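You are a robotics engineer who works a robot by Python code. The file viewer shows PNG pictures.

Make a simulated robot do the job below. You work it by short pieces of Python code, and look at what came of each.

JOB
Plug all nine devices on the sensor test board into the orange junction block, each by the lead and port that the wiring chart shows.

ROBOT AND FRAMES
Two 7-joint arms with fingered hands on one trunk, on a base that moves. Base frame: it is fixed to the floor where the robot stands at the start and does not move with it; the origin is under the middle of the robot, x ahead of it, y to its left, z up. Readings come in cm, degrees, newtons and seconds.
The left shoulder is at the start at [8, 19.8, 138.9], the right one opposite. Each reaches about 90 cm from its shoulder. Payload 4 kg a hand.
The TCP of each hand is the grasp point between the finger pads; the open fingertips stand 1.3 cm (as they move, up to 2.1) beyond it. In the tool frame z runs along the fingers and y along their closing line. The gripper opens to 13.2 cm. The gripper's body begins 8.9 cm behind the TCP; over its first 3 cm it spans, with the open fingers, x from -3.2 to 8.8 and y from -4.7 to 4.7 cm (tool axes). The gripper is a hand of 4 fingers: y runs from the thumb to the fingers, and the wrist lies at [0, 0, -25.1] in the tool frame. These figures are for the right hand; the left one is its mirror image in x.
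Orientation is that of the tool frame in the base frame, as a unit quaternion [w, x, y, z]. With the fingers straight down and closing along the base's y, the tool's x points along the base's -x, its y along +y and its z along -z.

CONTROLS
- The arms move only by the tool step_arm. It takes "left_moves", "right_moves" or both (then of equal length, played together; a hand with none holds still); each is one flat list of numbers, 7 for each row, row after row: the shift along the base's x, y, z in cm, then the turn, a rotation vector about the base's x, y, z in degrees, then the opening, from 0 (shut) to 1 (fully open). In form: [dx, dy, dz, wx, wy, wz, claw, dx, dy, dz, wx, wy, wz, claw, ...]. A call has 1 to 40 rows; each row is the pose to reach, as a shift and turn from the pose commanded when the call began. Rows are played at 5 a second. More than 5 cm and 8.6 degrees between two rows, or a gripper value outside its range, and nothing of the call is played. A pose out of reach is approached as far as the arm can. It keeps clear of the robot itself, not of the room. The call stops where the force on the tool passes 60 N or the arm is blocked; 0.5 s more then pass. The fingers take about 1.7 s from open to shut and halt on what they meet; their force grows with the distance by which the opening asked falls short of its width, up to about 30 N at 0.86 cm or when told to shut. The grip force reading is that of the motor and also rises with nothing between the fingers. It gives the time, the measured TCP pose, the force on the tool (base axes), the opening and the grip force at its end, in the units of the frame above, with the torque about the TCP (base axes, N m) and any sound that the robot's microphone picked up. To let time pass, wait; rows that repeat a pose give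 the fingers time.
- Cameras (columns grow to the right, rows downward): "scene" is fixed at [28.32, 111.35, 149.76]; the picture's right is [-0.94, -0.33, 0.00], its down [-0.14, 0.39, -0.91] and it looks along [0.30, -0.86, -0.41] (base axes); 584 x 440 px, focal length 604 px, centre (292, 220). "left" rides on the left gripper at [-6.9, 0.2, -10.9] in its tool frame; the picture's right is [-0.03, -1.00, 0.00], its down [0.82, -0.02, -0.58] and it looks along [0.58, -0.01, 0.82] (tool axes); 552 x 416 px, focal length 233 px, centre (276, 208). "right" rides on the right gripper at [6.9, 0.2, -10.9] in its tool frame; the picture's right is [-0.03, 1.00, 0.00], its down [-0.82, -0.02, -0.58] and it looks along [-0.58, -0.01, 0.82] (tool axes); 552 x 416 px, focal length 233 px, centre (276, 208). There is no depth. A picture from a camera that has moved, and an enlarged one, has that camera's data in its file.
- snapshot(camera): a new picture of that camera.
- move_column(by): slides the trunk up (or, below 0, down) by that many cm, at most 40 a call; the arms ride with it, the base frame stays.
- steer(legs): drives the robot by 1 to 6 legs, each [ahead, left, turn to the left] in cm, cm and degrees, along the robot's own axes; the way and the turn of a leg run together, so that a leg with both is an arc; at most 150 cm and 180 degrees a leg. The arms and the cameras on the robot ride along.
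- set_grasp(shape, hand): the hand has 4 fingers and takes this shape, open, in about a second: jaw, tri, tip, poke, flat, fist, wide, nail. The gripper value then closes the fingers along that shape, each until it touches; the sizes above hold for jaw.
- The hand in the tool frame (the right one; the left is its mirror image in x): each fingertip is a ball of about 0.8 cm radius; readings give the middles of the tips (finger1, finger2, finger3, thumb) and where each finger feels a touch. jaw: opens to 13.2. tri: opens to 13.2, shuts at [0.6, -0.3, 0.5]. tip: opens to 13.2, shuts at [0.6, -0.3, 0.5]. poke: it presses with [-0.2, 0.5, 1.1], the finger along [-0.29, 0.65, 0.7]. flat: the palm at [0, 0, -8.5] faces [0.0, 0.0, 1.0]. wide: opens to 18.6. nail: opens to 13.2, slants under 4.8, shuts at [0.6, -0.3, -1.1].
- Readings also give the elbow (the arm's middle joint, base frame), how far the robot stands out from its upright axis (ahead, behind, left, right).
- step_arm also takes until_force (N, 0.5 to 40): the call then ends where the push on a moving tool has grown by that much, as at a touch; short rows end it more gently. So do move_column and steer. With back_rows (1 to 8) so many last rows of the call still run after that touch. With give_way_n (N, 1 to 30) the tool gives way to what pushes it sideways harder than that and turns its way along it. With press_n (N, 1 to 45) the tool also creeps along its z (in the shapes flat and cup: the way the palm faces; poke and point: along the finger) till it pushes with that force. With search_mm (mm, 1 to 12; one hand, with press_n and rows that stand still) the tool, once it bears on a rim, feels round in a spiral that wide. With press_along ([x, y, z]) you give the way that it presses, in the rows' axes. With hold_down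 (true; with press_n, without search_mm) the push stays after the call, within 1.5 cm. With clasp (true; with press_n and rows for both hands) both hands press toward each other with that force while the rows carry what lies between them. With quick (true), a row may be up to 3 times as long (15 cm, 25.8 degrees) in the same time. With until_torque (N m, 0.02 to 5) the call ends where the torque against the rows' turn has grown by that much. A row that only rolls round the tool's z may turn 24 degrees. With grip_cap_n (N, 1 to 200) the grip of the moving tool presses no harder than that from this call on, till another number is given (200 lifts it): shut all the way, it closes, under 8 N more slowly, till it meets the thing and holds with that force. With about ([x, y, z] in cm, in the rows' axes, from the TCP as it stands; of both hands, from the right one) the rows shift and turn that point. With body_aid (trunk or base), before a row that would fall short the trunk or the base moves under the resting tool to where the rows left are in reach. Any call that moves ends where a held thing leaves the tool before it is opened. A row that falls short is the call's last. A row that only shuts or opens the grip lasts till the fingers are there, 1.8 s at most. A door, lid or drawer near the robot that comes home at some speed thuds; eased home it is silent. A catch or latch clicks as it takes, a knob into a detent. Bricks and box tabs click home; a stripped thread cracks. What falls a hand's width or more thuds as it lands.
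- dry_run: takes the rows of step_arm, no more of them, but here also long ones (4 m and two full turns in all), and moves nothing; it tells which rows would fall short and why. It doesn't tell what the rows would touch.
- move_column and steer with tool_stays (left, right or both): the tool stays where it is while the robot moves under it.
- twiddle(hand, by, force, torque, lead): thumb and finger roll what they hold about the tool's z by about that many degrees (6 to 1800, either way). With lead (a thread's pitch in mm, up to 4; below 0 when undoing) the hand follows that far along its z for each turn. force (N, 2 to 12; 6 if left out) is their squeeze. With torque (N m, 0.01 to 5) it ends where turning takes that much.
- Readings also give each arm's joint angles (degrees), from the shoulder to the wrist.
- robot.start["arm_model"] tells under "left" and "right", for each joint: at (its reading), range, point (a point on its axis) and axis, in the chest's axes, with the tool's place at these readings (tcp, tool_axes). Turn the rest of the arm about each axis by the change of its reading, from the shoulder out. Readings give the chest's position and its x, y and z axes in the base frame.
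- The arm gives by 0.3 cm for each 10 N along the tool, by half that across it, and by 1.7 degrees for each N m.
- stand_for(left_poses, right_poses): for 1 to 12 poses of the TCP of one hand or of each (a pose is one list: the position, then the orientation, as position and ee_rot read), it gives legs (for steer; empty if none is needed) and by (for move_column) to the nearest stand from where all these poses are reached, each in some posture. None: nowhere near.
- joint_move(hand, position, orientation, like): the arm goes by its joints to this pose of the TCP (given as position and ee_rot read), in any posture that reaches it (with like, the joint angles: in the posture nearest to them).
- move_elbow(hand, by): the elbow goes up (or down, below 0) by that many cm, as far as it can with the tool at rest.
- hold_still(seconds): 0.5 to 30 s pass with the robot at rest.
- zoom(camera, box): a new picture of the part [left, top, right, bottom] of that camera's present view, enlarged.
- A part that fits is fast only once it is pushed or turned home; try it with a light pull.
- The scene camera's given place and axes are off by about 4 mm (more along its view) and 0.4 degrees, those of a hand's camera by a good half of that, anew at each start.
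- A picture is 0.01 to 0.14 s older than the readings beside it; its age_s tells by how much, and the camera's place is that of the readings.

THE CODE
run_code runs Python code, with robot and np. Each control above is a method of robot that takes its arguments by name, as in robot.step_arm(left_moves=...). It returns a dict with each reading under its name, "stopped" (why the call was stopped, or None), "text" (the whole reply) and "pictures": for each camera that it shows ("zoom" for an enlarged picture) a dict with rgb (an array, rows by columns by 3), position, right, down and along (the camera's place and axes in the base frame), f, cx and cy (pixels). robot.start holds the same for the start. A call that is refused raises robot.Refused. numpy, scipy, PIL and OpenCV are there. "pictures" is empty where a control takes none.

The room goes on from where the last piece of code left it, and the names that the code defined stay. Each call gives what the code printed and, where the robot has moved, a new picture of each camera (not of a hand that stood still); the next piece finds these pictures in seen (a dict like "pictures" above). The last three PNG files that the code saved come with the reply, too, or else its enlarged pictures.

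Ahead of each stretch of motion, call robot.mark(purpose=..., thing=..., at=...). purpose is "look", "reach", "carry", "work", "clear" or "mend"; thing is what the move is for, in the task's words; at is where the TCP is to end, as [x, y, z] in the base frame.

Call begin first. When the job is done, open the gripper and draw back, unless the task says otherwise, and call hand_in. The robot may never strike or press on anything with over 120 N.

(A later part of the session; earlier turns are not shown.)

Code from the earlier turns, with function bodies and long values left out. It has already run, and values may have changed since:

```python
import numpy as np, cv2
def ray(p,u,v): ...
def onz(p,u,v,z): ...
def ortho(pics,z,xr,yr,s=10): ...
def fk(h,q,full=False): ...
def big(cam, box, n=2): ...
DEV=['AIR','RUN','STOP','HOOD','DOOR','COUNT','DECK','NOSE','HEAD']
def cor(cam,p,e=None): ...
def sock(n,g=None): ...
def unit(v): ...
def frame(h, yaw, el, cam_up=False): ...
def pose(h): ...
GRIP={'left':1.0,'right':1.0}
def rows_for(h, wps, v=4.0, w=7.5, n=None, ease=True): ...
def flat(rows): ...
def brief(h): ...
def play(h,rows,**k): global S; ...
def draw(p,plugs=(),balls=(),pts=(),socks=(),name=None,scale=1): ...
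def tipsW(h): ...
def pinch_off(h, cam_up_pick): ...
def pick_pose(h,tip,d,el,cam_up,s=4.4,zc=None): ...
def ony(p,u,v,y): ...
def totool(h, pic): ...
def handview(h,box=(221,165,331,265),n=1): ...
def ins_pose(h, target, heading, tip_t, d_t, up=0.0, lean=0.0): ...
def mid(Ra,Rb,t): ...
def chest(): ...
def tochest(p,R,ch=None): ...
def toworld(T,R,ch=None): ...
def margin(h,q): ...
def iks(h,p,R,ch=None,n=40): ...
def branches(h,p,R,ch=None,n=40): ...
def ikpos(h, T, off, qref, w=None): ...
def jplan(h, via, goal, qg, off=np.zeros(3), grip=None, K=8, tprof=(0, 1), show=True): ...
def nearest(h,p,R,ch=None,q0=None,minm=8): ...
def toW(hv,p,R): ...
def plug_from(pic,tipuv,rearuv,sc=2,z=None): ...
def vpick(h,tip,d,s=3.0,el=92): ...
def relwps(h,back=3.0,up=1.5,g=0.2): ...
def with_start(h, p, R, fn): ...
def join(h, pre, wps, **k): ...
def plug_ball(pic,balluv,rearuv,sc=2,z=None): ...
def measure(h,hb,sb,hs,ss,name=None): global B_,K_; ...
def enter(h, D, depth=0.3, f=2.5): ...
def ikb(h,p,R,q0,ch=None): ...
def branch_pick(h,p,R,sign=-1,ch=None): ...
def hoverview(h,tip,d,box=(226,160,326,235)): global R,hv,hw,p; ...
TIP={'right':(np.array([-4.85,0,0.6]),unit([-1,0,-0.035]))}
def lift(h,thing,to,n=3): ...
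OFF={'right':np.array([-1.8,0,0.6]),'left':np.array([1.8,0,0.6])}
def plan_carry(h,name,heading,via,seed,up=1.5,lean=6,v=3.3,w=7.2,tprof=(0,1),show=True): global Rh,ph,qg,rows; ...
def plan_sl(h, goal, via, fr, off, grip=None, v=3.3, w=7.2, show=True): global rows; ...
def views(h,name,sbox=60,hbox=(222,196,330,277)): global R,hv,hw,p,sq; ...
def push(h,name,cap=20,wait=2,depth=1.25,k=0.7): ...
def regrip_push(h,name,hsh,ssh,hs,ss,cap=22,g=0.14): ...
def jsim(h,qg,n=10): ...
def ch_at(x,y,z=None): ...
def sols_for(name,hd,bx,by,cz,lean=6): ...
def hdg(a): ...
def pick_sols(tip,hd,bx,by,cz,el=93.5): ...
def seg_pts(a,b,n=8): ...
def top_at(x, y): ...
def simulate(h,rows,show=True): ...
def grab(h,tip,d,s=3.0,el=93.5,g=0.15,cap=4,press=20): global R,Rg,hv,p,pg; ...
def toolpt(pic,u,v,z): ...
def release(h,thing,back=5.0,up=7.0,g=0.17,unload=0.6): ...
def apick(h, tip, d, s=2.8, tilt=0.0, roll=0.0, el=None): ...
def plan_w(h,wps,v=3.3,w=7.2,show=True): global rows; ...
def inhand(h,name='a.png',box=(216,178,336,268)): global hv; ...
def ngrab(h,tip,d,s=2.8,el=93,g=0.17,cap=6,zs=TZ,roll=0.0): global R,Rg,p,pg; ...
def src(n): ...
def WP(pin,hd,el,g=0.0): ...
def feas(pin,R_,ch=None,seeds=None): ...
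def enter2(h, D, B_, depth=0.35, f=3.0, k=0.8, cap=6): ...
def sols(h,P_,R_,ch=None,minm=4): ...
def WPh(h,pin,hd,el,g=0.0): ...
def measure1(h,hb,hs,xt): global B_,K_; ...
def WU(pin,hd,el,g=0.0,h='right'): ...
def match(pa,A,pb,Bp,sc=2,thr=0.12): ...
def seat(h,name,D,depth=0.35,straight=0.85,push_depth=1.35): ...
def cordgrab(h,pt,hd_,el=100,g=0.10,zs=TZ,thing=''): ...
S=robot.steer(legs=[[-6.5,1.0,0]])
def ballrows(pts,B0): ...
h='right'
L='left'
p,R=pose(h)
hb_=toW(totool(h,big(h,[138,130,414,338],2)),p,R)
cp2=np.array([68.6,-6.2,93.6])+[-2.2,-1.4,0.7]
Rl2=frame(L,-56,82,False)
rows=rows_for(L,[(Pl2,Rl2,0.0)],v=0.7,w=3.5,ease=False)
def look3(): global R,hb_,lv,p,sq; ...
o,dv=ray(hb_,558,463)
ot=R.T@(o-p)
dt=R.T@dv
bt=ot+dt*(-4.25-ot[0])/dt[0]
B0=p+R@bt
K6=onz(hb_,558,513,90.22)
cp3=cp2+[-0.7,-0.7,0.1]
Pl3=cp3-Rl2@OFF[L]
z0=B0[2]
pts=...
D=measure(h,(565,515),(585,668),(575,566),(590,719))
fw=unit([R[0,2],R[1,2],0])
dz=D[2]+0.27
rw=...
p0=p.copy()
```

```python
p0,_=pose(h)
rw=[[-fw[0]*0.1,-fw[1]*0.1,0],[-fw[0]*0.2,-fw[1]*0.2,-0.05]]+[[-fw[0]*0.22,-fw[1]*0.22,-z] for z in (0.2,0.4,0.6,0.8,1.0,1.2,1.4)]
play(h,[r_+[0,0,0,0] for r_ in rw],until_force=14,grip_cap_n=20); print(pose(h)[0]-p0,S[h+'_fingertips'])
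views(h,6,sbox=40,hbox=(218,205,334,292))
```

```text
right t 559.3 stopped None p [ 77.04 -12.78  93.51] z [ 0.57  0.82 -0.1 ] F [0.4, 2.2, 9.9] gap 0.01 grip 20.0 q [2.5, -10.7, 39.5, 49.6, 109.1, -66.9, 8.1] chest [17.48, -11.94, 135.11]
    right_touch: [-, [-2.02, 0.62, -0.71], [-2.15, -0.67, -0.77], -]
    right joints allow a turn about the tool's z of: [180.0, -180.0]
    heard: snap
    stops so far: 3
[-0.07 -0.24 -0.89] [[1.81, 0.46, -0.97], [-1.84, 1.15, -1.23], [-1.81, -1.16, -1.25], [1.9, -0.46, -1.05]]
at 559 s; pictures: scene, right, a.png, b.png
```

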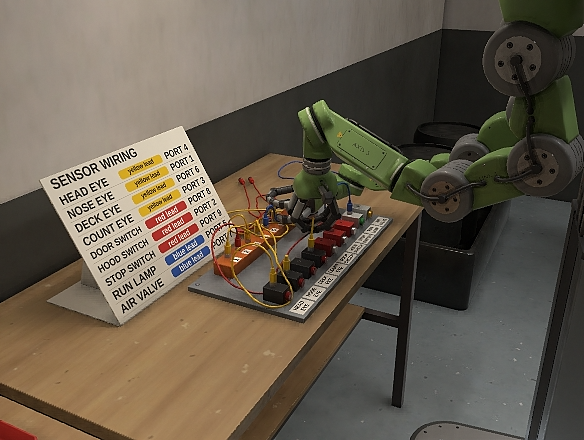

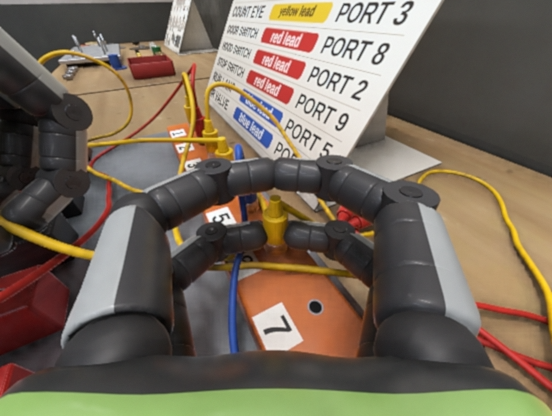

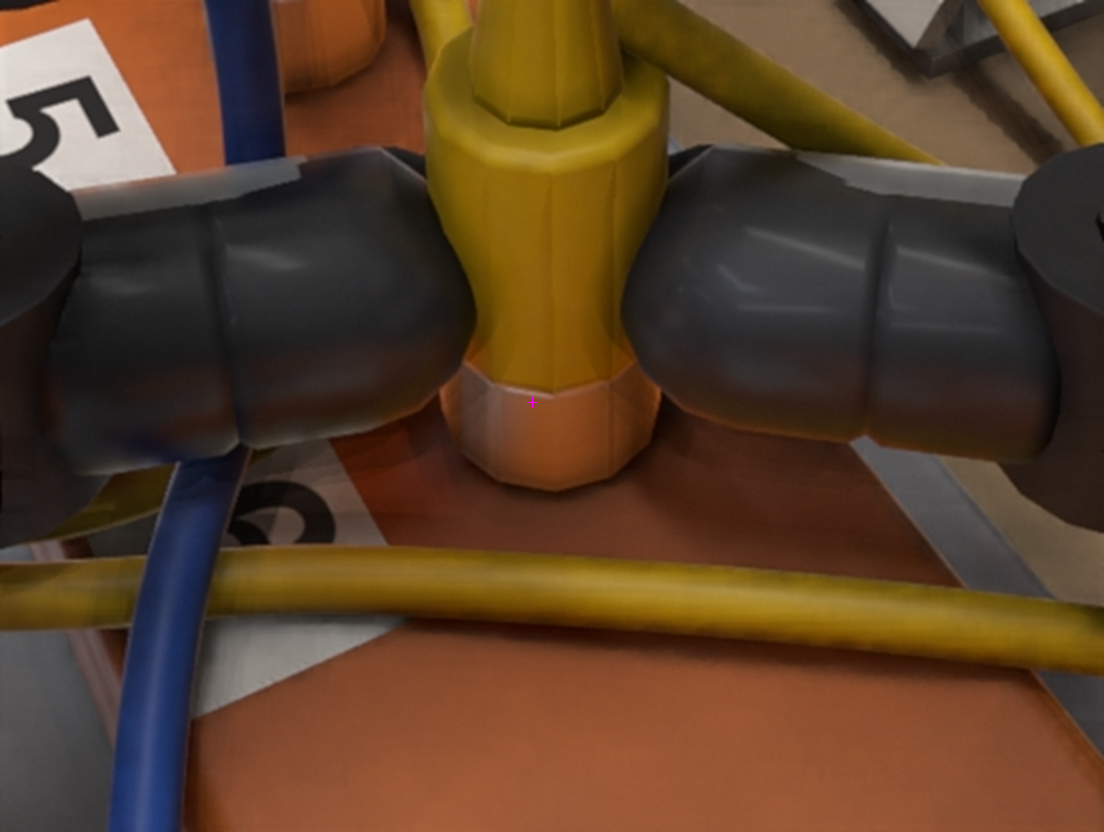

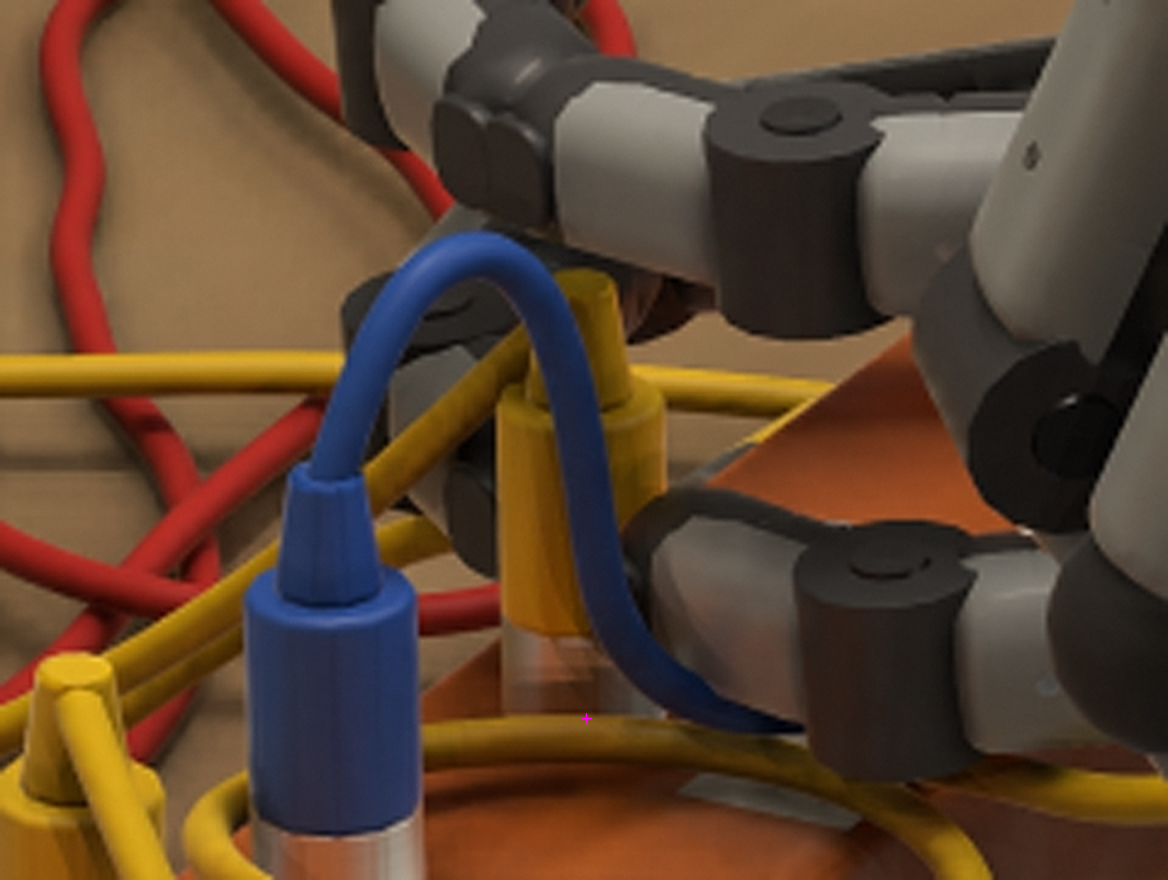

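```python
release(h,'yellow plug in port 6',back=6.0,up=8.0,g=0.16,unload=0.6)
p,R=pose(h); hb_=toW(totool(h,big(h,[0,0,552,416],2)),p,R); draw(hb_,name='a.png')
sp=cor('scene',big('scene',[200,140,400,290],2)); draw(sp,name='b.png')
s0=cor('scene',robot.start['pictures']['scene'])
for uv in ((465,310),(472,300),(420,300)): print(uv,onz(s0,*uv,0))
```

```text
right t 561.2 stopped None p [ 73.56 -17.63 101.53] z [ 0.57  0.81 -0.11] F [-1.1, 0.3, 0.6] gap 2.18 grip 0.1 q [10.8, -26.1, 53.6, 64.6, 104.7, -78.2, 27.0] chest [17.6, -12.03, 135.06]
    right joints allow a turn about the tool's z of: [160.0, -210.0]
    stops so far: 3
(465, 310) [  32.16 -139.45    0.  ]
(472, 300) [  29.8 -149.6    0. ]
(420, 300) [  52.94 -141.33    0.  ]
at 561 s; pictures: scene, right, a.png, b.png
```

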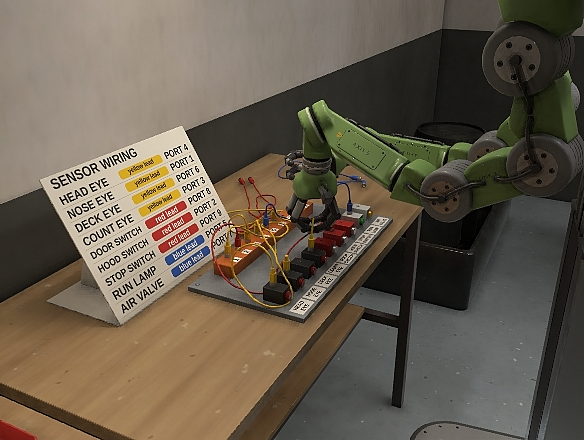

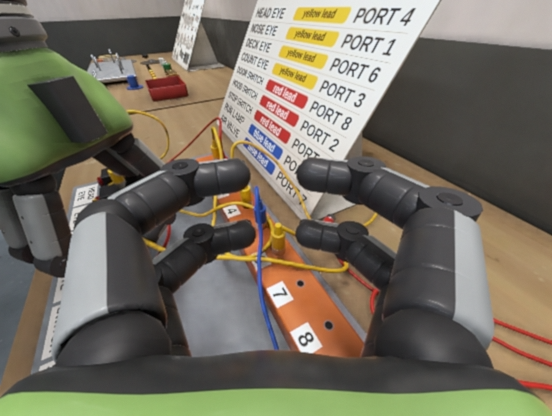

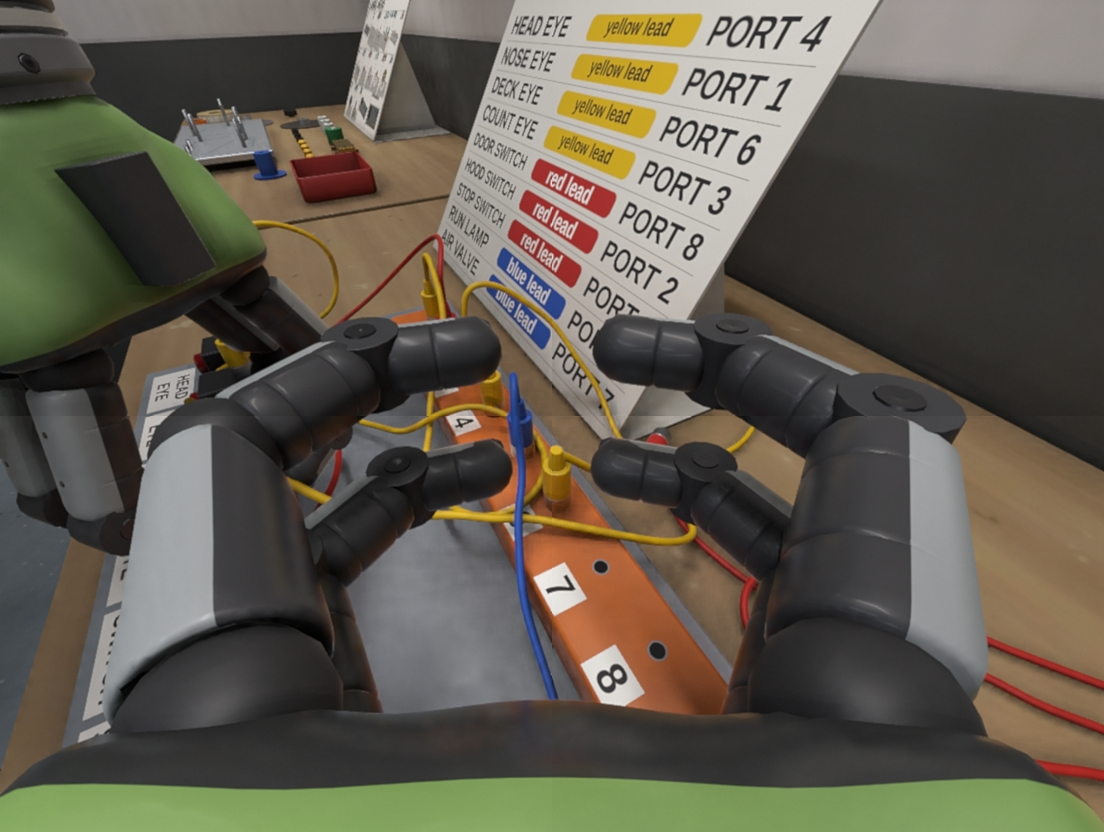

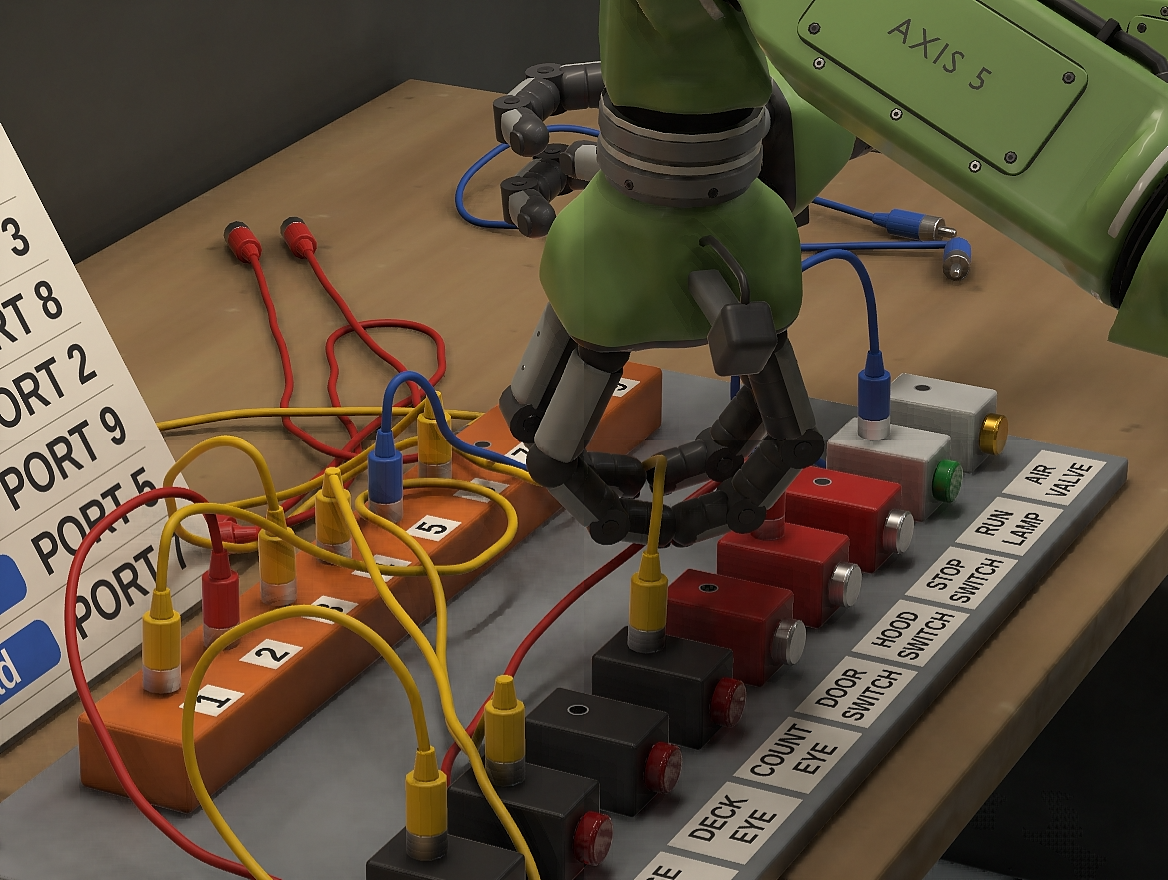

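```python
print(TIP)
TIPL=(np.array([4.55,0.03,-1.3]),unit([1,0.03,-0.06]))
def lsol(name,bx,by,cz,hd=-7.4,lean=8,up=1.5):
    P_,R_=ins_pose(L,sock(name),hd,*TIPL,up=up,lean=lean)
    return sols(L,P_,R_,ch_at(bx,by,cz))
print(DEV)
for cz in (135,127,119):
    print('chest',cz)
    for bx in (17.6,10,3,-4):
        out=[]
        for by in (5,-4,-12,-25,-35,-45,-55):
            s=lsol('DECK',bx,by,cz)
            out.append('%d:'%by+('-' if not s else str(np.round(s[0][:6]).astype(int).tolist()).replace(' ','')))
        print(' x',bx,' '.join(out))
```

```text
{'right': (array([-4.55,  0.02, -1.25]), array([-1.  ,  0.  , -0.06])), 'left': (array([ 4.4 , -0.01, -1.33]), array([ 1.  ,  0.01, -0.04]))}
['AIR', 'RUN', 'STOP', 'HOOD', 'DOOR', 'COUNT', 'DECK', 'NOSE', 'HEAD']
chest 135
 x 17.6 5:[-49,-34,33,87,-76,-48] -4:[-29,-42,27,98,-88,-26] -12:- -25:[38,-51,51,79,108,-52] -35:[55,-40,57,63,110,-73] -45:[64,-21,54,46,113,-84] -55:[70,6,42,28,116,-91]
 x 10 5:- -4:[-21,-38,44,77,-95,-16] -12:- -25:[27,-36,46,73,103,-40] -35:[44,-27,50,59,106,-59] -45:[54,-9,45,43,110,-72] -55:[61,18,30,25,115,-80]
 x 3 5:[-31,-17,41,59,-87,-27] -4:- -12:- -25:[22,-22,41,65,99,-34] -35:[36,-12,42,53,104,-50] -45:[47,5,35,38,110,-63] -55:[54,37,11,20,117,-73]
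 x -4 5:[-26,0,31,52,-92,-21] -4:- -12:- -25:[18,-5,33,57,99,-29] -35:[31,4,31,46,106,-44] -45:[41,23,20,31,113,-57] -55:-
chest 127
 x 17.6 5:- -4:[-29,-39,19,118,-51,-30] -12:- -25:[38,-61,62,88,98,-53] -35:[55,-49,69,70,105,-73] -45:[64,-29,69,51,109,-85] -55:[70,-4,59,31,113,-91]
 x 10 5:[-37,-21,26,98,-51,-40] -4:[-21,-62,84,61,-91,-16] -12:[-2,-35,31,105,24,-18] -25:[27,-46,60,79,88,-41] -35:[43,-35,63,65,98,-60] -45:[54,-17,60,49,104,-73] -55:[61,7,48,31,109,-81]
 x 3 5:[-31,-35,83,36,-85,-27] -4:[-16,-19,29,92,-23,-22] -12:[-2,-22,31,93,24,-20] -25:[22,-31,56,70,81,-36] -35:[36,-21,56,58,93,-52] -45:[47,-4,51,44,101,-63] -55:[54,21,36,27,108,-72]
 x -4 5:[-26,-16,74,26,-89,-21] -4:[-13,-6,27,80,-17,-19] -12:[-1,-9,29,81,26,-19] -25:[18,-14,50,59,78,-31] -35:[31,-4,47,50,91,-45] -45:[41,12,39,37,100,-56] -55:[48,42,15,20,111,-65]
chest 119
 x 17.6 5:[-49,-39,44,108,-46,-57] -4:[-30,-54,47,115,-37,-37] -12:[-3,-50,34,126,17,-29] -25:[38,-45,39,117,80,-60] -35:[55,-56,81,76,100,-75] -45:[64,-35,82,53,107,-86] -55:[70,-9,73,32,111,-93]
 x 10 5:[-37,-35,55,91,-41,-45] -4:[-21,-55,72,87,-30,-26] -12:[-2,-37,39,112,19,-34] -25:[27,-52,72,84,76,-46] -35:[43,-40,74,70,90,-63] -45:[54,-22,72,51,99,-74] -55:[61,2,62,33,106,-82]
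 x 3 5:[-31,-25,58,75,-37,-38] -4:[-16,-42,76,69,-22,-23] -12:[-2,-46,78,71,24,-21] -25:[22,-36,70,72,68,-41] -35:[36,-25,68,61,84,-55] -45:[47,-8,63,46,94,-66] -55:[54,15,50,29,102,-73]
 x -4 5:[-26,-11,56,61,-35,-32] -4:[-13,-25,74,53,-15,-20] -12:[-1,-27,73,57,25,-21] -25:[18,-19,64,61,63,-37] -35:[31,-9,60,52,80,-48] -45:[41,7,52,39,92,-58] -55:[48,32,35,23,102,-66]
at 561 s; pictures: none, as the robot has not moved
```

```python
for H in ((70,-8),(74,-8),(76,-12)):
    print('H',H)
    for hd in (55,70,85):
        for el in (5,30):
            P_,R_,_=WPh('right',(*H,114.5),hd,el); print('  R',hd,el,[np.round(q).astype(int).tolist() for q in sols('right',P_,R_)][:1],end='')
        print()
    for hd in (-45,-60,-75):
        for bk in (0,8):
            d_=np.array([np.cos(np.radians(hd)),np.sin(np.radians(hd))])
            P_,R_,_=WPh(L,(*(np.array(H)-bk*d_),105),hd,3); print('  L',hd,bk,[np.round(q).astype(int).tolist() for q in sols(L,P_,R_)][:1],end='')
        print()
for el in (100,110,120):
  for hd in (160,180,200):
    P_,R_,_=WU((86,-28.5,86.8),hd,el); print(el,hd,[np.round(q).astype(int).tolist() for q in sols('right',P_,R_)][:1])
```

```text
H (70, -8)
  R 55 5 [[-8, -43, 79, 74, 84, -62, 47]]  R 55 30 [[-12, -33, 87, 70, 64, -90, 81]]
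  R 70 5 [[-2, -34, 85, 54, 103, -83, 43]]  R 70 30 [[-7, -24, 89, 55, 82, -102, 71]]
  R 85 5 [[0, -18, 87, 30, 117, -104, 43]]  R 85 30 [[-5, -12, 90, 36, 97, -115, 64]]
  L -45 0 [[2, -46, 66, 76, 96, -56, 25]]  L -45 8 [[17, -60, 72, 79, 106, -73, 23]]
  L -60 0 [[8, -37, 72, 58, 109, -81, 28]]  L -60 8 [[22, -47, 82, 54, 117, -99, 30]]
  L -75 0 [[11, -24, 76, 36, 119, -103, 31]]  L -75 8 [[22, -25, 85, 25, 127, -120, 35]]
H (74, -8)
  R 55 5 [[-7, -32, 76, 66, 84, -63, 46]]  R 55 30 [[-11, -22, 83, 61, 65, -90, 79]]
  R 70 5 [[-2, -21, 80, 47, 103, -84, 42]]  R 70 30 [[-7, -12, 83, 47, 82, -101, 69]]
  R 85 5 [[0, -5, 79, 23, 117, -104, 41]]  R 85 30 [[-5, 1, 82, 30, 97, -114, 62]]
  L -45 0 [[2, -36, 64, 69, 95, -56, 26]]  L -45 8 [[14, -50, 71, 73, 104, -70, 25]]
  L -60 0 [[7, -27, 68, 52, 108, -80, 28]]  L -60 8 [[20, -36, 78, 48, 116, -96, 30]]
  L -75 0 [[10, -12, 70, 30, 119, -102, 30]]  L -75 8 [[20, -12, 76, 21, 126, -117, 33]]
H (76, -12)
  R 55 5 [[0, -29, 77, 60, 91, -69, 45]]  R 55 30 [[-5, -18, 83, 57, 71, -93, 76]]
  R 70 5 [[4, -16, 81, 38, 108, -90, 41]]  R 70 30 [[-1, -8, 83, 42, 87, -105, 67]]
  R 85 5 [[5, 3, 77, 16, 120, -110, 41]]  R 85 30 [[0, 7, 80, 24, 100, -118, 60]]
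  L -45 0 [[-5, -30, 61, 66, 90, -48, 27]]  L -45 8 [[5, -45, 67, 74, 98, -60, 25]]
  L -60 0 [[1, -21, 63, 52, 104, -73, 27]]  L -60 8 [[13, -32, 73, 51, 111, -86, 28]]
  L -75 0 [[4, -7, 64, 31, 116, -95, 28]]  L -75 8 [[14, -10, 71, 25, 122, -108, 31]]
100 160 [[-4, 48, 18, 12, 19, -82, 139]]
100 180 [[-3, 46, 19, 14, 23, -82, 117]]
100 200 [[-2, 47, 18, 15, 27, -83, 95]]
110 160 [[-6, 29, 34, 24, 14, -81, 141]]
110 180 [[-3, 26, 35, 26, 21, -80, 116]]
110 200 [[-1, 28, 33, 26, 30, -81, 93]]
120 160 [[-7, 17, 39, 34, 6, -74, 142]]
120 180 [[-4, 14, 40, 36, 18, -71, 114]]
120 200 [[1, 16, 39, 36, 32, -73, 87]]
at 561 s; pictures: none, as the robot has not moved
```

```python
def blend(h,q0,qg,pins,ts,gs,off=None):
    # orientation from the joint blend, the pinch point through the given places
    off=OFF[h] if off is None else off; out=[]
    for t,pin,g in zip(ts,pins,gs):
        T,_=tochest(np.array(pin,float),np.eye(3)); q=ikpos(h,T,off,q0+(qg-q0)*t); _,Rw=toworld(*fk(h,q))
        out.append((np.array(pin,float)-Rw@off,Rw,g))
    return out
def play2(rl,rr,**k):
    global S
    S=robot.step_arm(left_moves=flat(rl),right_moves=flat(rr),**k); GRIP['left']=float(np.asarray(rl)[-1][6]); GRIP['right']=float(np.asarray(rr)[-1][6]); brief('left'); brief('right')
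def pad(rows,n,front=0,g0=None):
    rows=np.asarray(rows,float)
    if front: rows=np.vstack([[[0,0,0,0,0,0,g0]]*front,rows])
    return np.vstack([rows]+[rows[-1:]]*(n-len(rows))) if n>len(rows) else rows
# left
Pw,Rw_,_=WPh(L,(71.5,-4.2,106.5),-60,3); qw=sols(L,Pw,Rw_)[0]
Ra=frame(L,-47,82,False); a1=(np.array([67.8,-6.8,94.0])-Ra@OFF[L],Ra,0.2); a2=(np.array([68.3,-6.2,97.5])-Ra@OFF[L],Ra,0.22); a3=(np.array([68.5,-5.5,101])-Ra@OFF[L],Ra,0.2)
qa=ikb(L,a3[0],Ra,np.array(S['left_joint angles'],float)); print(qa,qw)
wl=[a1,a2,a3]+blend(L,qa,qw,[(69,-4.8,104),(69.5,-4.4,106.5),(70.3,-4.2,107.5),(71,-4.2,107.3)],(0.2,0.4,0.6,0.8),(0.19,0.18,0.17,0.17))+[(Pw,Rw_,0.17)]
print(plan_w(L,wl,v=3.0,w=7.5)); rl=rows
# right
Pc,Rc_,_=WU((86,-28.5,95),180,112); qc=sols(h,Pc,Rc_)[0]; q0=np.array(S['right_joint angles'],float); print(q0,qc)
wr=blend(h,q0,qc,[(76,-21,101.5),(79,-23.5,101.5),(82,-26,100),(84.5,-27.7,97.5)],(0.2,0.4,0.6,0.8),(0.15,0.14,0.13,0.12))+[(Pc,Rc_,0.12)]
print(plan_w(h,wr,v=3.3,w=7.5)); rr=rows
```

```text
[ -13.7   -15.26   76.23   56.1    60.74 -142.84  -65.41] [ 14.09 -33.98  76.46  51.21 111.83 -88.61  30.7 ]
3 [67.1 -5.2 94.8] wrist [ 65.  -3. 120.] elb [ 36.   5. 112.] [ -15  -15   68   60   54 -133  -71] 
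6 [ 67.4  -4.4 100.9] wrist [ 65.   0. 125.] elb [ 37.   6. 115.] [ -11  -17   80   55   65 -141  -59] 
9 [ 67.5  -4.7 102.3] wrist [ 64.   5. 125.] elb [ 35.   7. 114.] [  -5  -24   84   58   70 -132  -48] 
12 [ 67.8  -5.2 104.3] wrist [ 63.   8. 125.] elb [ 34.   8. 115.] [   0  -28   87   57   77 -126  -36] 
15 [ 68.2  -5.7 106. ] wrist [ 62.  11. 124.] elb [ 33.   8. 115.] [   5  -32   89   56   83 -118  -25] 
18 [ 69.   -6.  107.2] wrist [ 61.  13. 122.] elb [ 32.   9. 115.] [   8  -34   90   53   89 -111  -14] 
21 [ 69.8  -6.  108. ] wrist [ 61.  15. 119.] elb [ 31.   9. 115.] [  11  -35   90   49   96 -105   -3] 
24 [ 70.7  -6.  108.4] wrist [ 61.  16. 115.] elb [ 31.   9. 114.] [ 13 -37  90  46 102 -98   7] 
27 [ 71.5  -5.7 108.4] wrist [ 60.  17. 112.] elb [ 31.   9. 114.] [ 14 -37  89  41 109 -93  18] 
30 [ 72.1  -5.2 108.2] wrist [ 60.  16. 110.] elb [ 30.   9. 114.] [ 14 -38  88  38 113 -88  25]  FOLD
30 rows every row is in reach
False
[ 10.8 -26.1  53.6  64.6 104.7 -78.2  27. ] [ -3.29  19.89  48.78  30.72  26.31 -92.47 120.99]
3 [ 78.  -20.4 102.8] wrist [ 63. -39. 112.] elb [ 33. -33. 109.] [ 11 -21  62  60  85 -81  49] 
6 [ 82.5 -24.  101.5] wrist [ 68. -37. 117.] elb [ 38. -33. 112.] [  8 -12  68  50  64 -84  74] 
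9 [ 86.  -26.8  98.2] wrist [ 73. -34. 118.] elb [ 43. -33. 115.] [  3   1  65  37  44 -86  96] 
12 [ 87.9 -28.3  95.1] wrist [ 78. -29. 118.] elb [ 47. -31. 118.] [ -3  16  57  24  27 -88 117] 
13 [ 88.1 -28.5  94.7] wrist [ 79. -28. 118.] elb [ 48. -30. 118.] [ -3  19  55  22  25 -89 120] 
13 rows every row is in reach
True
at 561 s; pictures: scene
```

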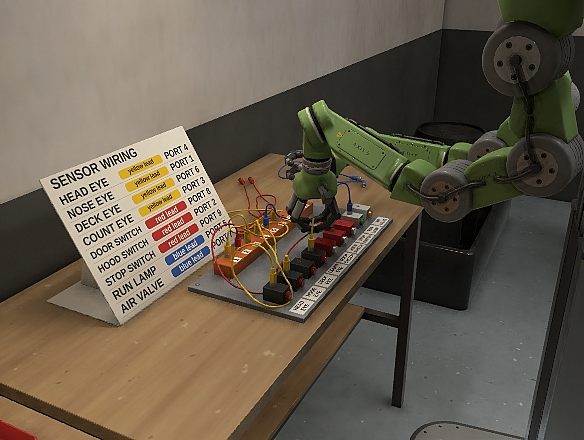

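```python
Pw,Rw_,_=WPh(L,(73,-5.5,105),-60,3); qw=sols(L,Pw,Rw_)[0]
wl=[a1,a2,a3]+blend(L,qa,qw,[(69.5,-5.2,103.5),(70.7,-5.2,105),(71.8,-5.3,105.6),(72.6,-5.4,105.5)],(0.2,0.4,0.6,0.8),(0.19,0.18,0.17,0.17))+[(Pw,Rw_,0.17)]
print(plan_w(L,wl,v=2.4,w=7.5,show=False)); rl=rows; print(np.round(rl[:4],2))
r0=rl[0].copy(); r0[6]=0.12; r1=rl[1].copy(); r1[6]=0.2
rl=np.vstack([[r0*[.5,.5,0,.5,.5,.5,1]],[r0*[1,1,0,1,1,1,0]+[0,0,0,0,0,0,0.2]],[r1],rl[1:]]); rl[3:6,6]=np.maximum(rl[3:6,6],0.2)
rr=rows_for(h,wr,n=22); n=max(len(rl),len(rr)); 
robot.mark(purpose='reach',thing="the yellow lead's other end, for DECK EYE (left hand lets COUNT's cord go)",at=list(map(float,Pc)))
play2(pad(rl,n),pad(rr,n))
p,R=pose(h); hb_=toW(totool(h,big(h,[0,0,552,416],2)),p,R); draw(hb_,name='a.png')
sp=cor('scene',big('scene',[200,140,400,290],2)); draw(sp,name='b.png')
```

```text
30 rows every row is in reach
True
[[ 0.71  0.48 -0.26 -0.01 -0.05  2.68  0.06]
 [ 1.73  1.23 -0.4  -0.04 -0.16  8.04  0.18]
 [ 2.17  1.68  1.25 -0.04 -0.18  8.96  0.21]
 [ 2.38  2.11  4.04 -0.04 -0.18  8.96  0.22]]
left t 568.0 stopped None p [ 73.58  -6.49 106.76] z [ 0.5  -0.87 -0.05] F [0.2, -0.8, 0.5] gap 2.38 grip 0.1 q [11.7, -34.2, 84.2, 37.6, 112.4, -85.1, 23.0] chest [17.71, -12.05, 134.99]
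    left joints allow a turn about the tool's z of: [210.0, -150.0]
    right joints allow a turn about the tool's z of: [50.0, -290.0]
    stops so far: 3
right t 568.0 stopped None p [ 87.98 -28.55  94.66] z [ 0.38 -0.   -0.93] F [-0.1, -1.2, 0.5] gap 1.6 grip 0.2 q [-3.4, 17.8, 56.0, 23.4, 24.8, -89.3, 119.9] chest [17.71, -12.05, 134.99]
    left joints allow a turn about the tool's z of: [210.0, -150.0]
    right joints allow a turn about the tool's z of: [50.0, -290.0]
    stops so far: 3
at 568 s; pictures: scene, right, left, a.png, b.png
```

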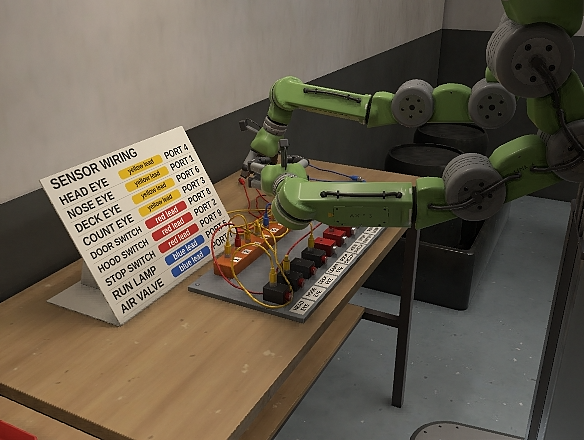

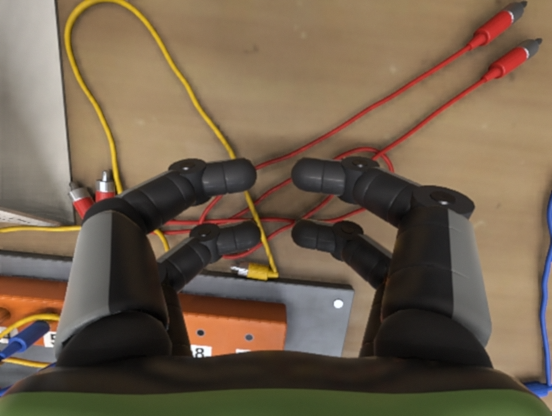

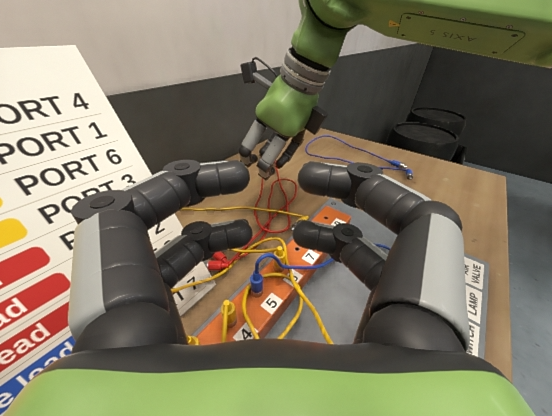

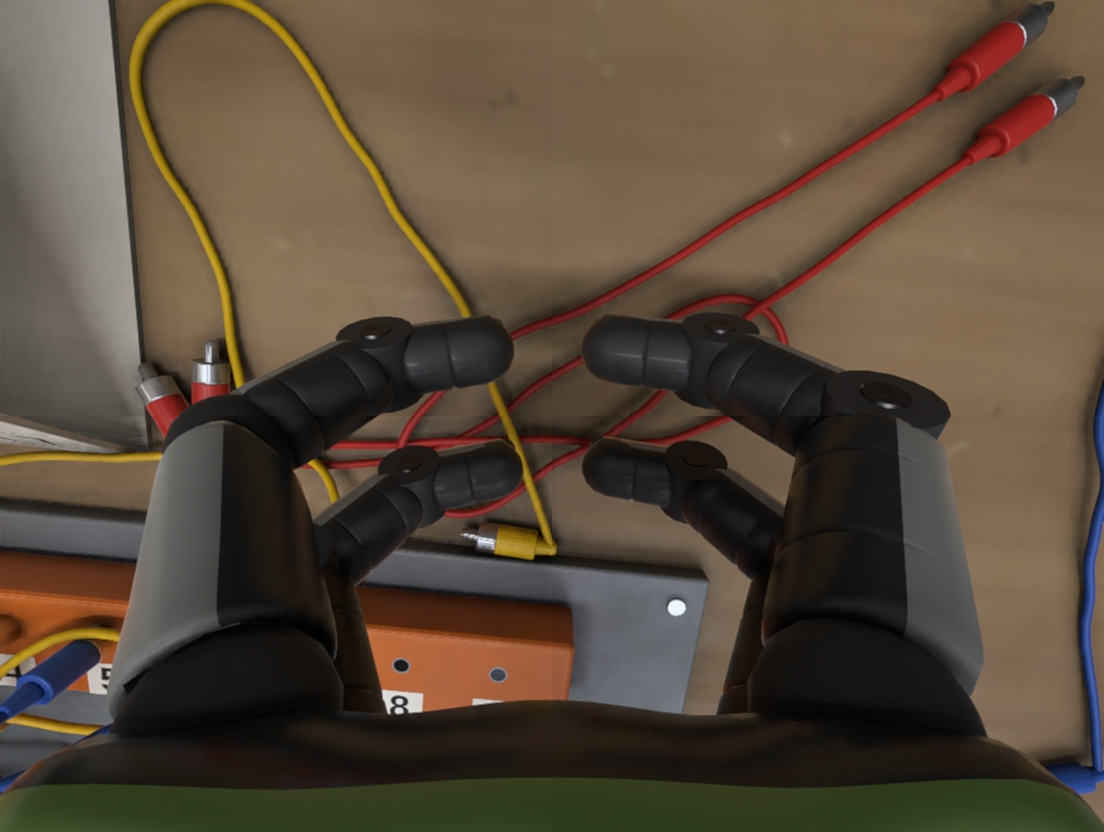

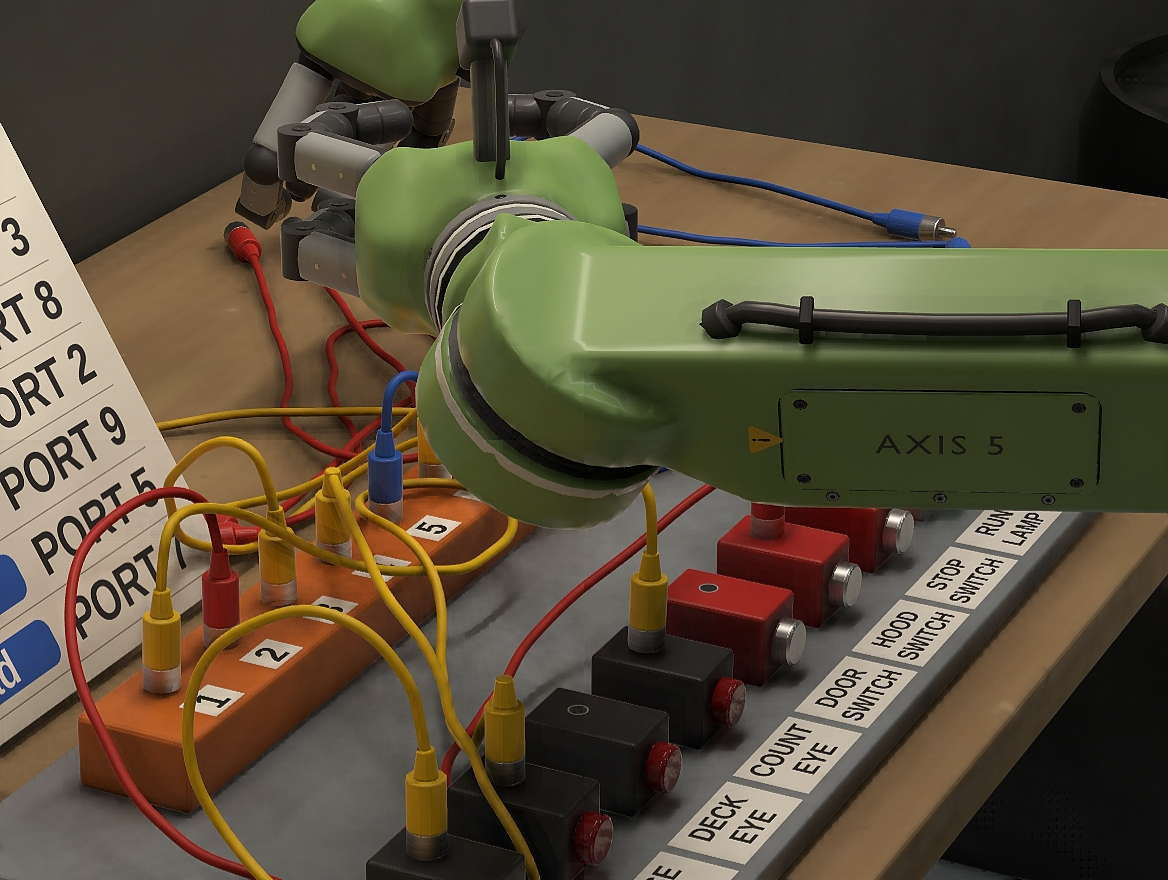

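```python
rv=toW(totool(h,big(h,[176,130,376,290],2)),p,R); draw(rv,name='a.png')
pl,Rl_=pose(L); lv=toW(totool(L,big(L,[206,160,346,265],2)),pl,Rl_); draw(lv,name='b.png')
ortho([hb_,rv],86.2,(74,106),(-52,-6),s=24).save('c.png')
```

```text
at 568 s; pictures: a.png, b.png, c.png
```

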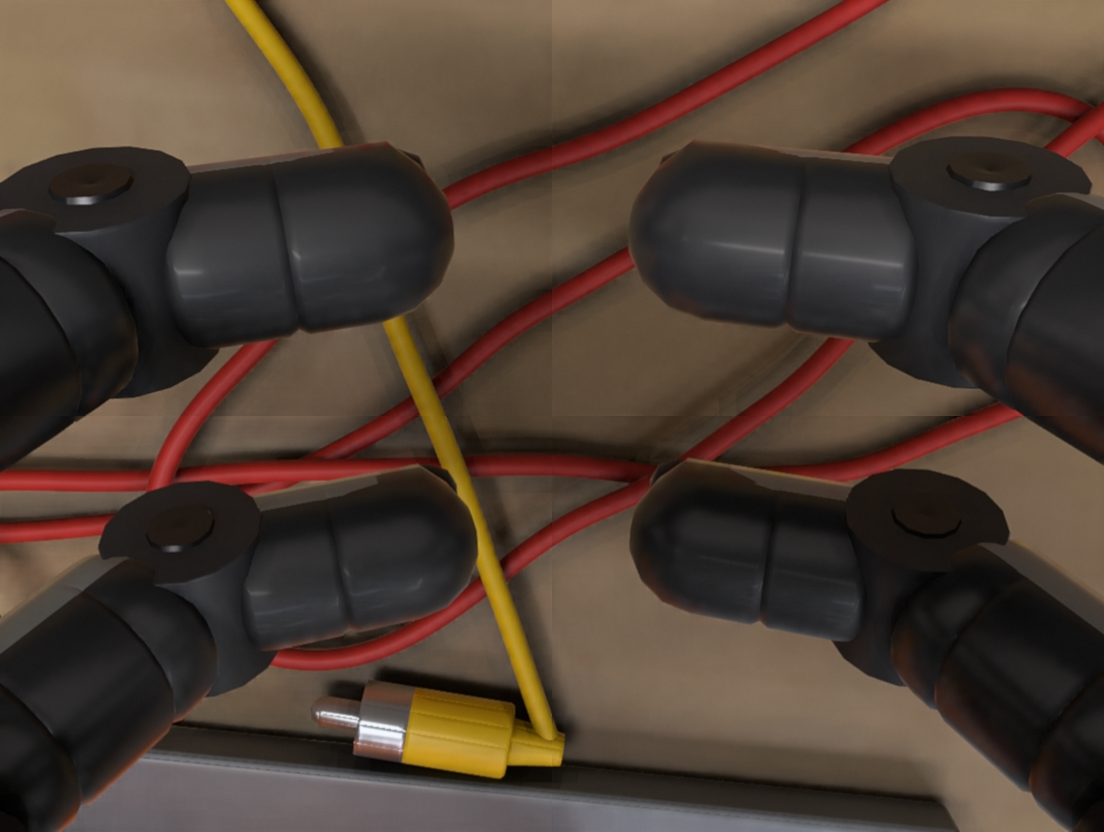

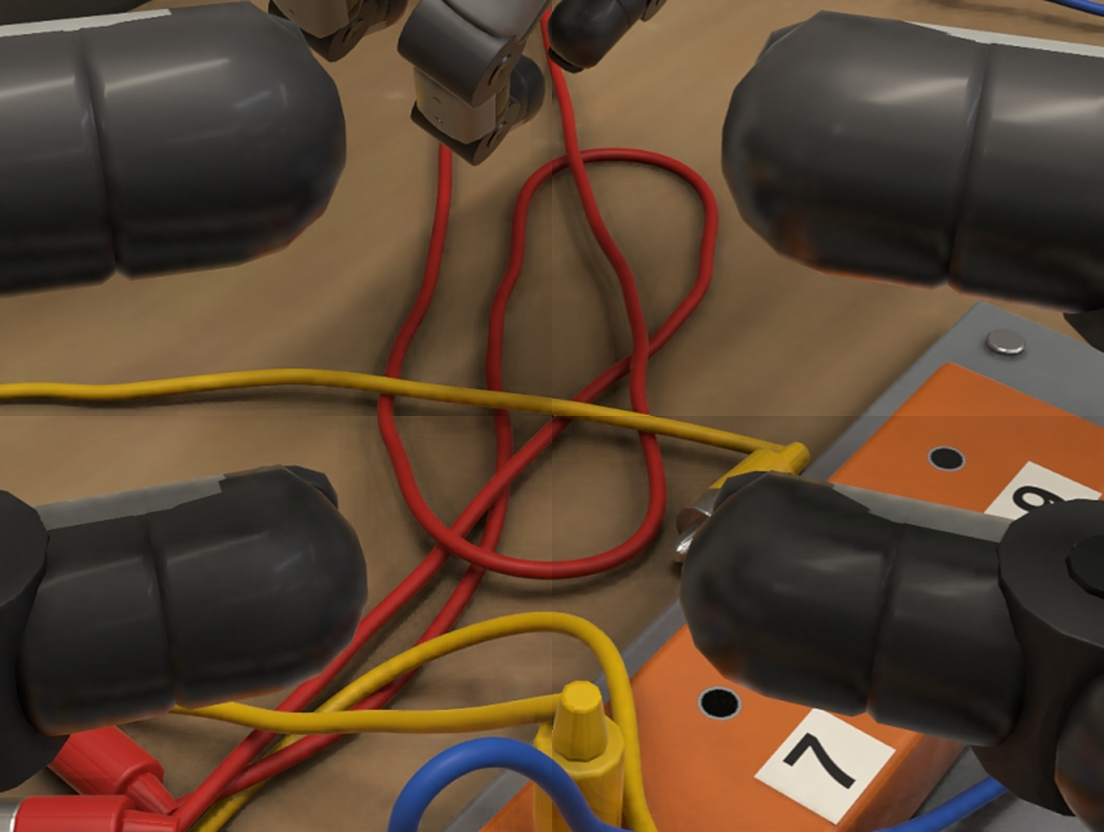

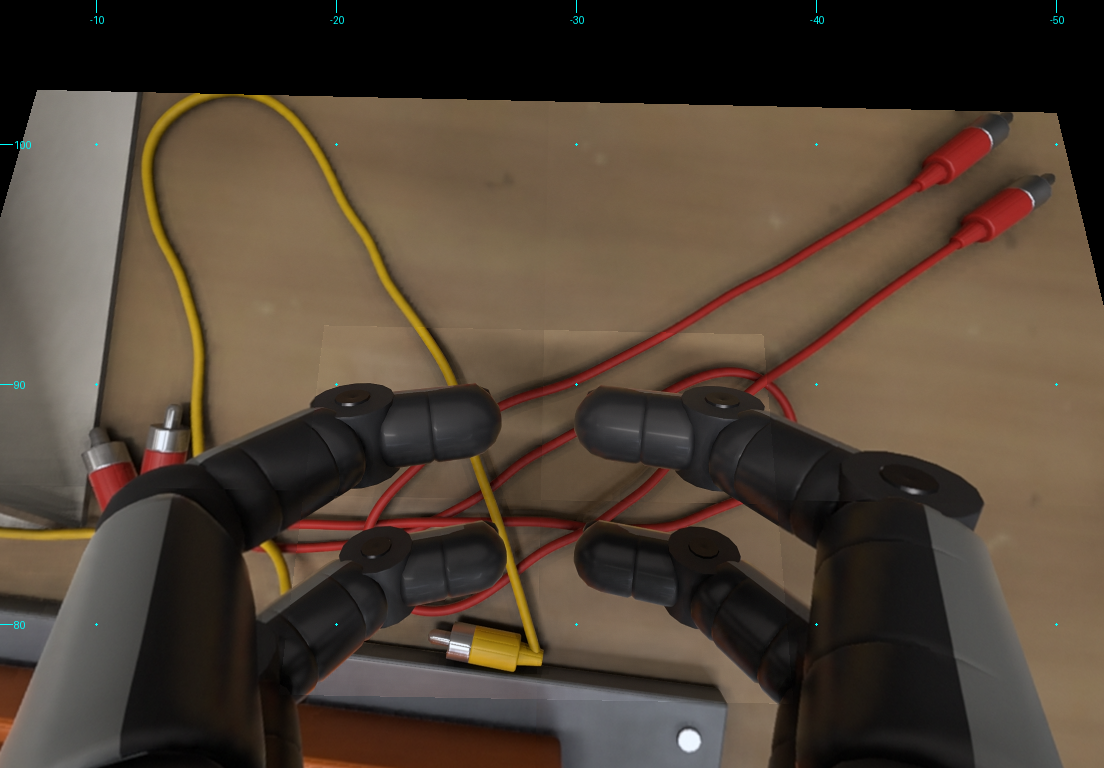

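```python
Yl=[(100,389),(200,380),(300,376),(400,386),(500,400),(600,414),(700,433),(790,450)]
match(rv,[(270,50),(320,130),(398,335),(425,400),(455,465),(495,580),(530,690)],lv,Yl,sc=1,thr=0.2)
print('R2 strand'); match(rv,[(600,137),(520,170),(460,192),(260,355),(200,408),(165,465)],lv,[(445,160),(435,270),(400,350),(385,410),(405,480),(440,535),(490,560)],sc=1,thr=0.2)
print('R3 strand'); match(rv,[(615,265),(520,320),(450,378),(380,428)],lv,[(520,200),(515,260),(497,320),(495,380),(503,440),(497,510)],sc=1,thr=0.2)
for uv in [(600,137),(520,170),(460,192),(260,355),(200,408),(165,465),(615,265),(520,320),(450,378),(380,428)]: print(uv,onz(rv,*uv,86.22))
print([l for l in S['text'].split('\n') if 'trunk' in l])
for H in ((77,-13),(80,-16)):
    for hd in (55,65,75):
        P_,R_,_=WPh('right',(*H,116),hd,5); print(H,hd,[np.round(q).astype(int).tolist() for q in sols('right',P_,R_)][:1])
```

```text
(270, 50) [[91.6, -24.0, 86.7], [91.5, -24.0, 86.7]]
(320, 130) [[90.3, -24.8, 86.8]]
(398, 335) [[86.8, -25.9, 86.9]]
(425, 400) [[85.7, -26.3, 86.9]]
(455, 465) [[84.5, -26.8, 86.9], [84.5, -26.8, 86.8]]
(495, 580) [[82.3, -27.4, 86.8]]
(530, 690) [[80.2, -28.0, 86.8]]
R2 strand
(600, 137) [[89.9, -29.5, 87.7], [89.9, -29.5, 87.4], [90.1, -29.4, 86.4]]
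(520, 170) [[89.5, -28.1, 86.5], [89.7, -27.9, 85.6], [89.3, -27.9, 80.7]]
(460, 192) [[89.2, -27.0, 86.6], [89.2, -27.0, 86.5], [89.2, -27.0, 86.4]]
(260, 355) [[87.0, -24.2, 89.7], [87.0, -24.1, 89.3], [87.0, -24.1, 89.2]]
(200, 408) [[86.5, -23.6, 90.6], [86.4, -23.3, 90.0], [86.4, -23.3, 89.9]]
(165, 465) [[86.1, -23.9, 93.1], [86.1, -23.9, 92.9], [86.1, -23.8, 92.8]]
R3 strand
(615, 265) [[87.9, -29.7, 87.5], [87.9, -29.7, 87.2], [87.9, -29.7, 87.0]]
(520, 320) [[87.1, -28.1, 88.1], [87.1, -28.1, 87.9], [87.1, -28.1, 87.7]]
(450, 378) [[86.4, -27.1, 89.4], [86.4, -27.1, 89.2], [86.4, -27.1, 89.1]]
(380, 428) [[85.8, -26.1, 90.1], [85.8, -26.1, 89.9], [85.8, -26.0, 89.8]]
(600, 137) [ 90.05 -29.43  86.22]
(520, 170) [ 89.53 -28.05  86.22]
(460, 192) [ 89.18 -27.01  86.22]
(260, 355) [ 86.4  -23.36  86.22]
(200, 408) [ 85.46 -22.21  86.22]
(165, 465) [ 84.42 -21.49  86.22]
(615, 265) [ 87.87 -29.66  86.22]
(520, 320) [ 86.94 -27.98  86.22]
(450, 378) [ 85.92 -26.71  86.22]
(380, 428) [ 85.03 -25.42  86.22]
['trunk travel left (down, up): [-76.1, 7.9]']
(77, -13) 55 [[1, -26, 79, 58, 91, -71, 47]]
(77, -13) 65 [[4, -18, 81, 43, 103, -85, 44]]
(77, -13) 75 [[6, -7, 81, 28, 113, -98, 43]]
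(80, -16) 55 [[5, -18, 77, 50, 96, -75, 45]]
(80, -16) 65 [[8, -9, 78, 35, 107, -89, 42]]
(80, -16) 75 [[9, 4, 75, 20, 116, -102, 41]]
at 568 s; pictures: none, as the robot has not moved
```

```python
pc=np.array([86.9,-25.87,86.85]); Pc,Rc_,_=WU(pc,213,108)
robot.mark(purpose='reach',thing="the yellow lead's cord, behind its free plug",at=list(map(float,Pc)))
if plan_w(h,[(Pc+[0,0,3.2],Rc_,0.10),(Pc+[0,0,1.5],Rc_,0.09)],v=2.2,w=7):
    play(h,rows)
    p,R=pose(h); rv=toW(totool(h,big(h,[206,150,346,255],2)),p,R); draw(rv,name='a.png',pts=[pc,np.array([85.7,-26.3,86.9]),np.array([90.3,-24.8,86.8])])
    print(p+R@OFF[h]-pc)
```

```text
3 [ 88.4 -26.2  93.5] wrist [ 80. -28. 117.] elb [ 49. -30. 118.] [ -4  23  50  21  29 -88 106] 
6 [ 88.6 -24.8  90. ] wrist [ 82. -29. 114.] elb [ 52. -30. 119.] [ -3  33  37  18  34 -85  85] 
8 [ 88.6 -24.8  87.9] wrist [ 82. -29. 112.] elb [ 52. -30. 118.] [ -3  35  32  17  33 -82  81] 
8 rows every row is in reach
right t 570.1 stopped None p [ 88.71 -24.71  87.75] z [ 0.26  0.17 -0.95] F [-0.1, -0.1, 0.5] gap 1.2 grip 0.0 q [-2.6, 35.0, 32.8, 16.7, 33.2, -82.0, 81.1] chest [17.75, -12.04, 134.99]
    right joints allow a turn about the tool's z of: [90.0, -250.0]
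    stops so far: 3
[0.09 0.05 1.39]
at 570 s; pictures: scene, right, a.png
```

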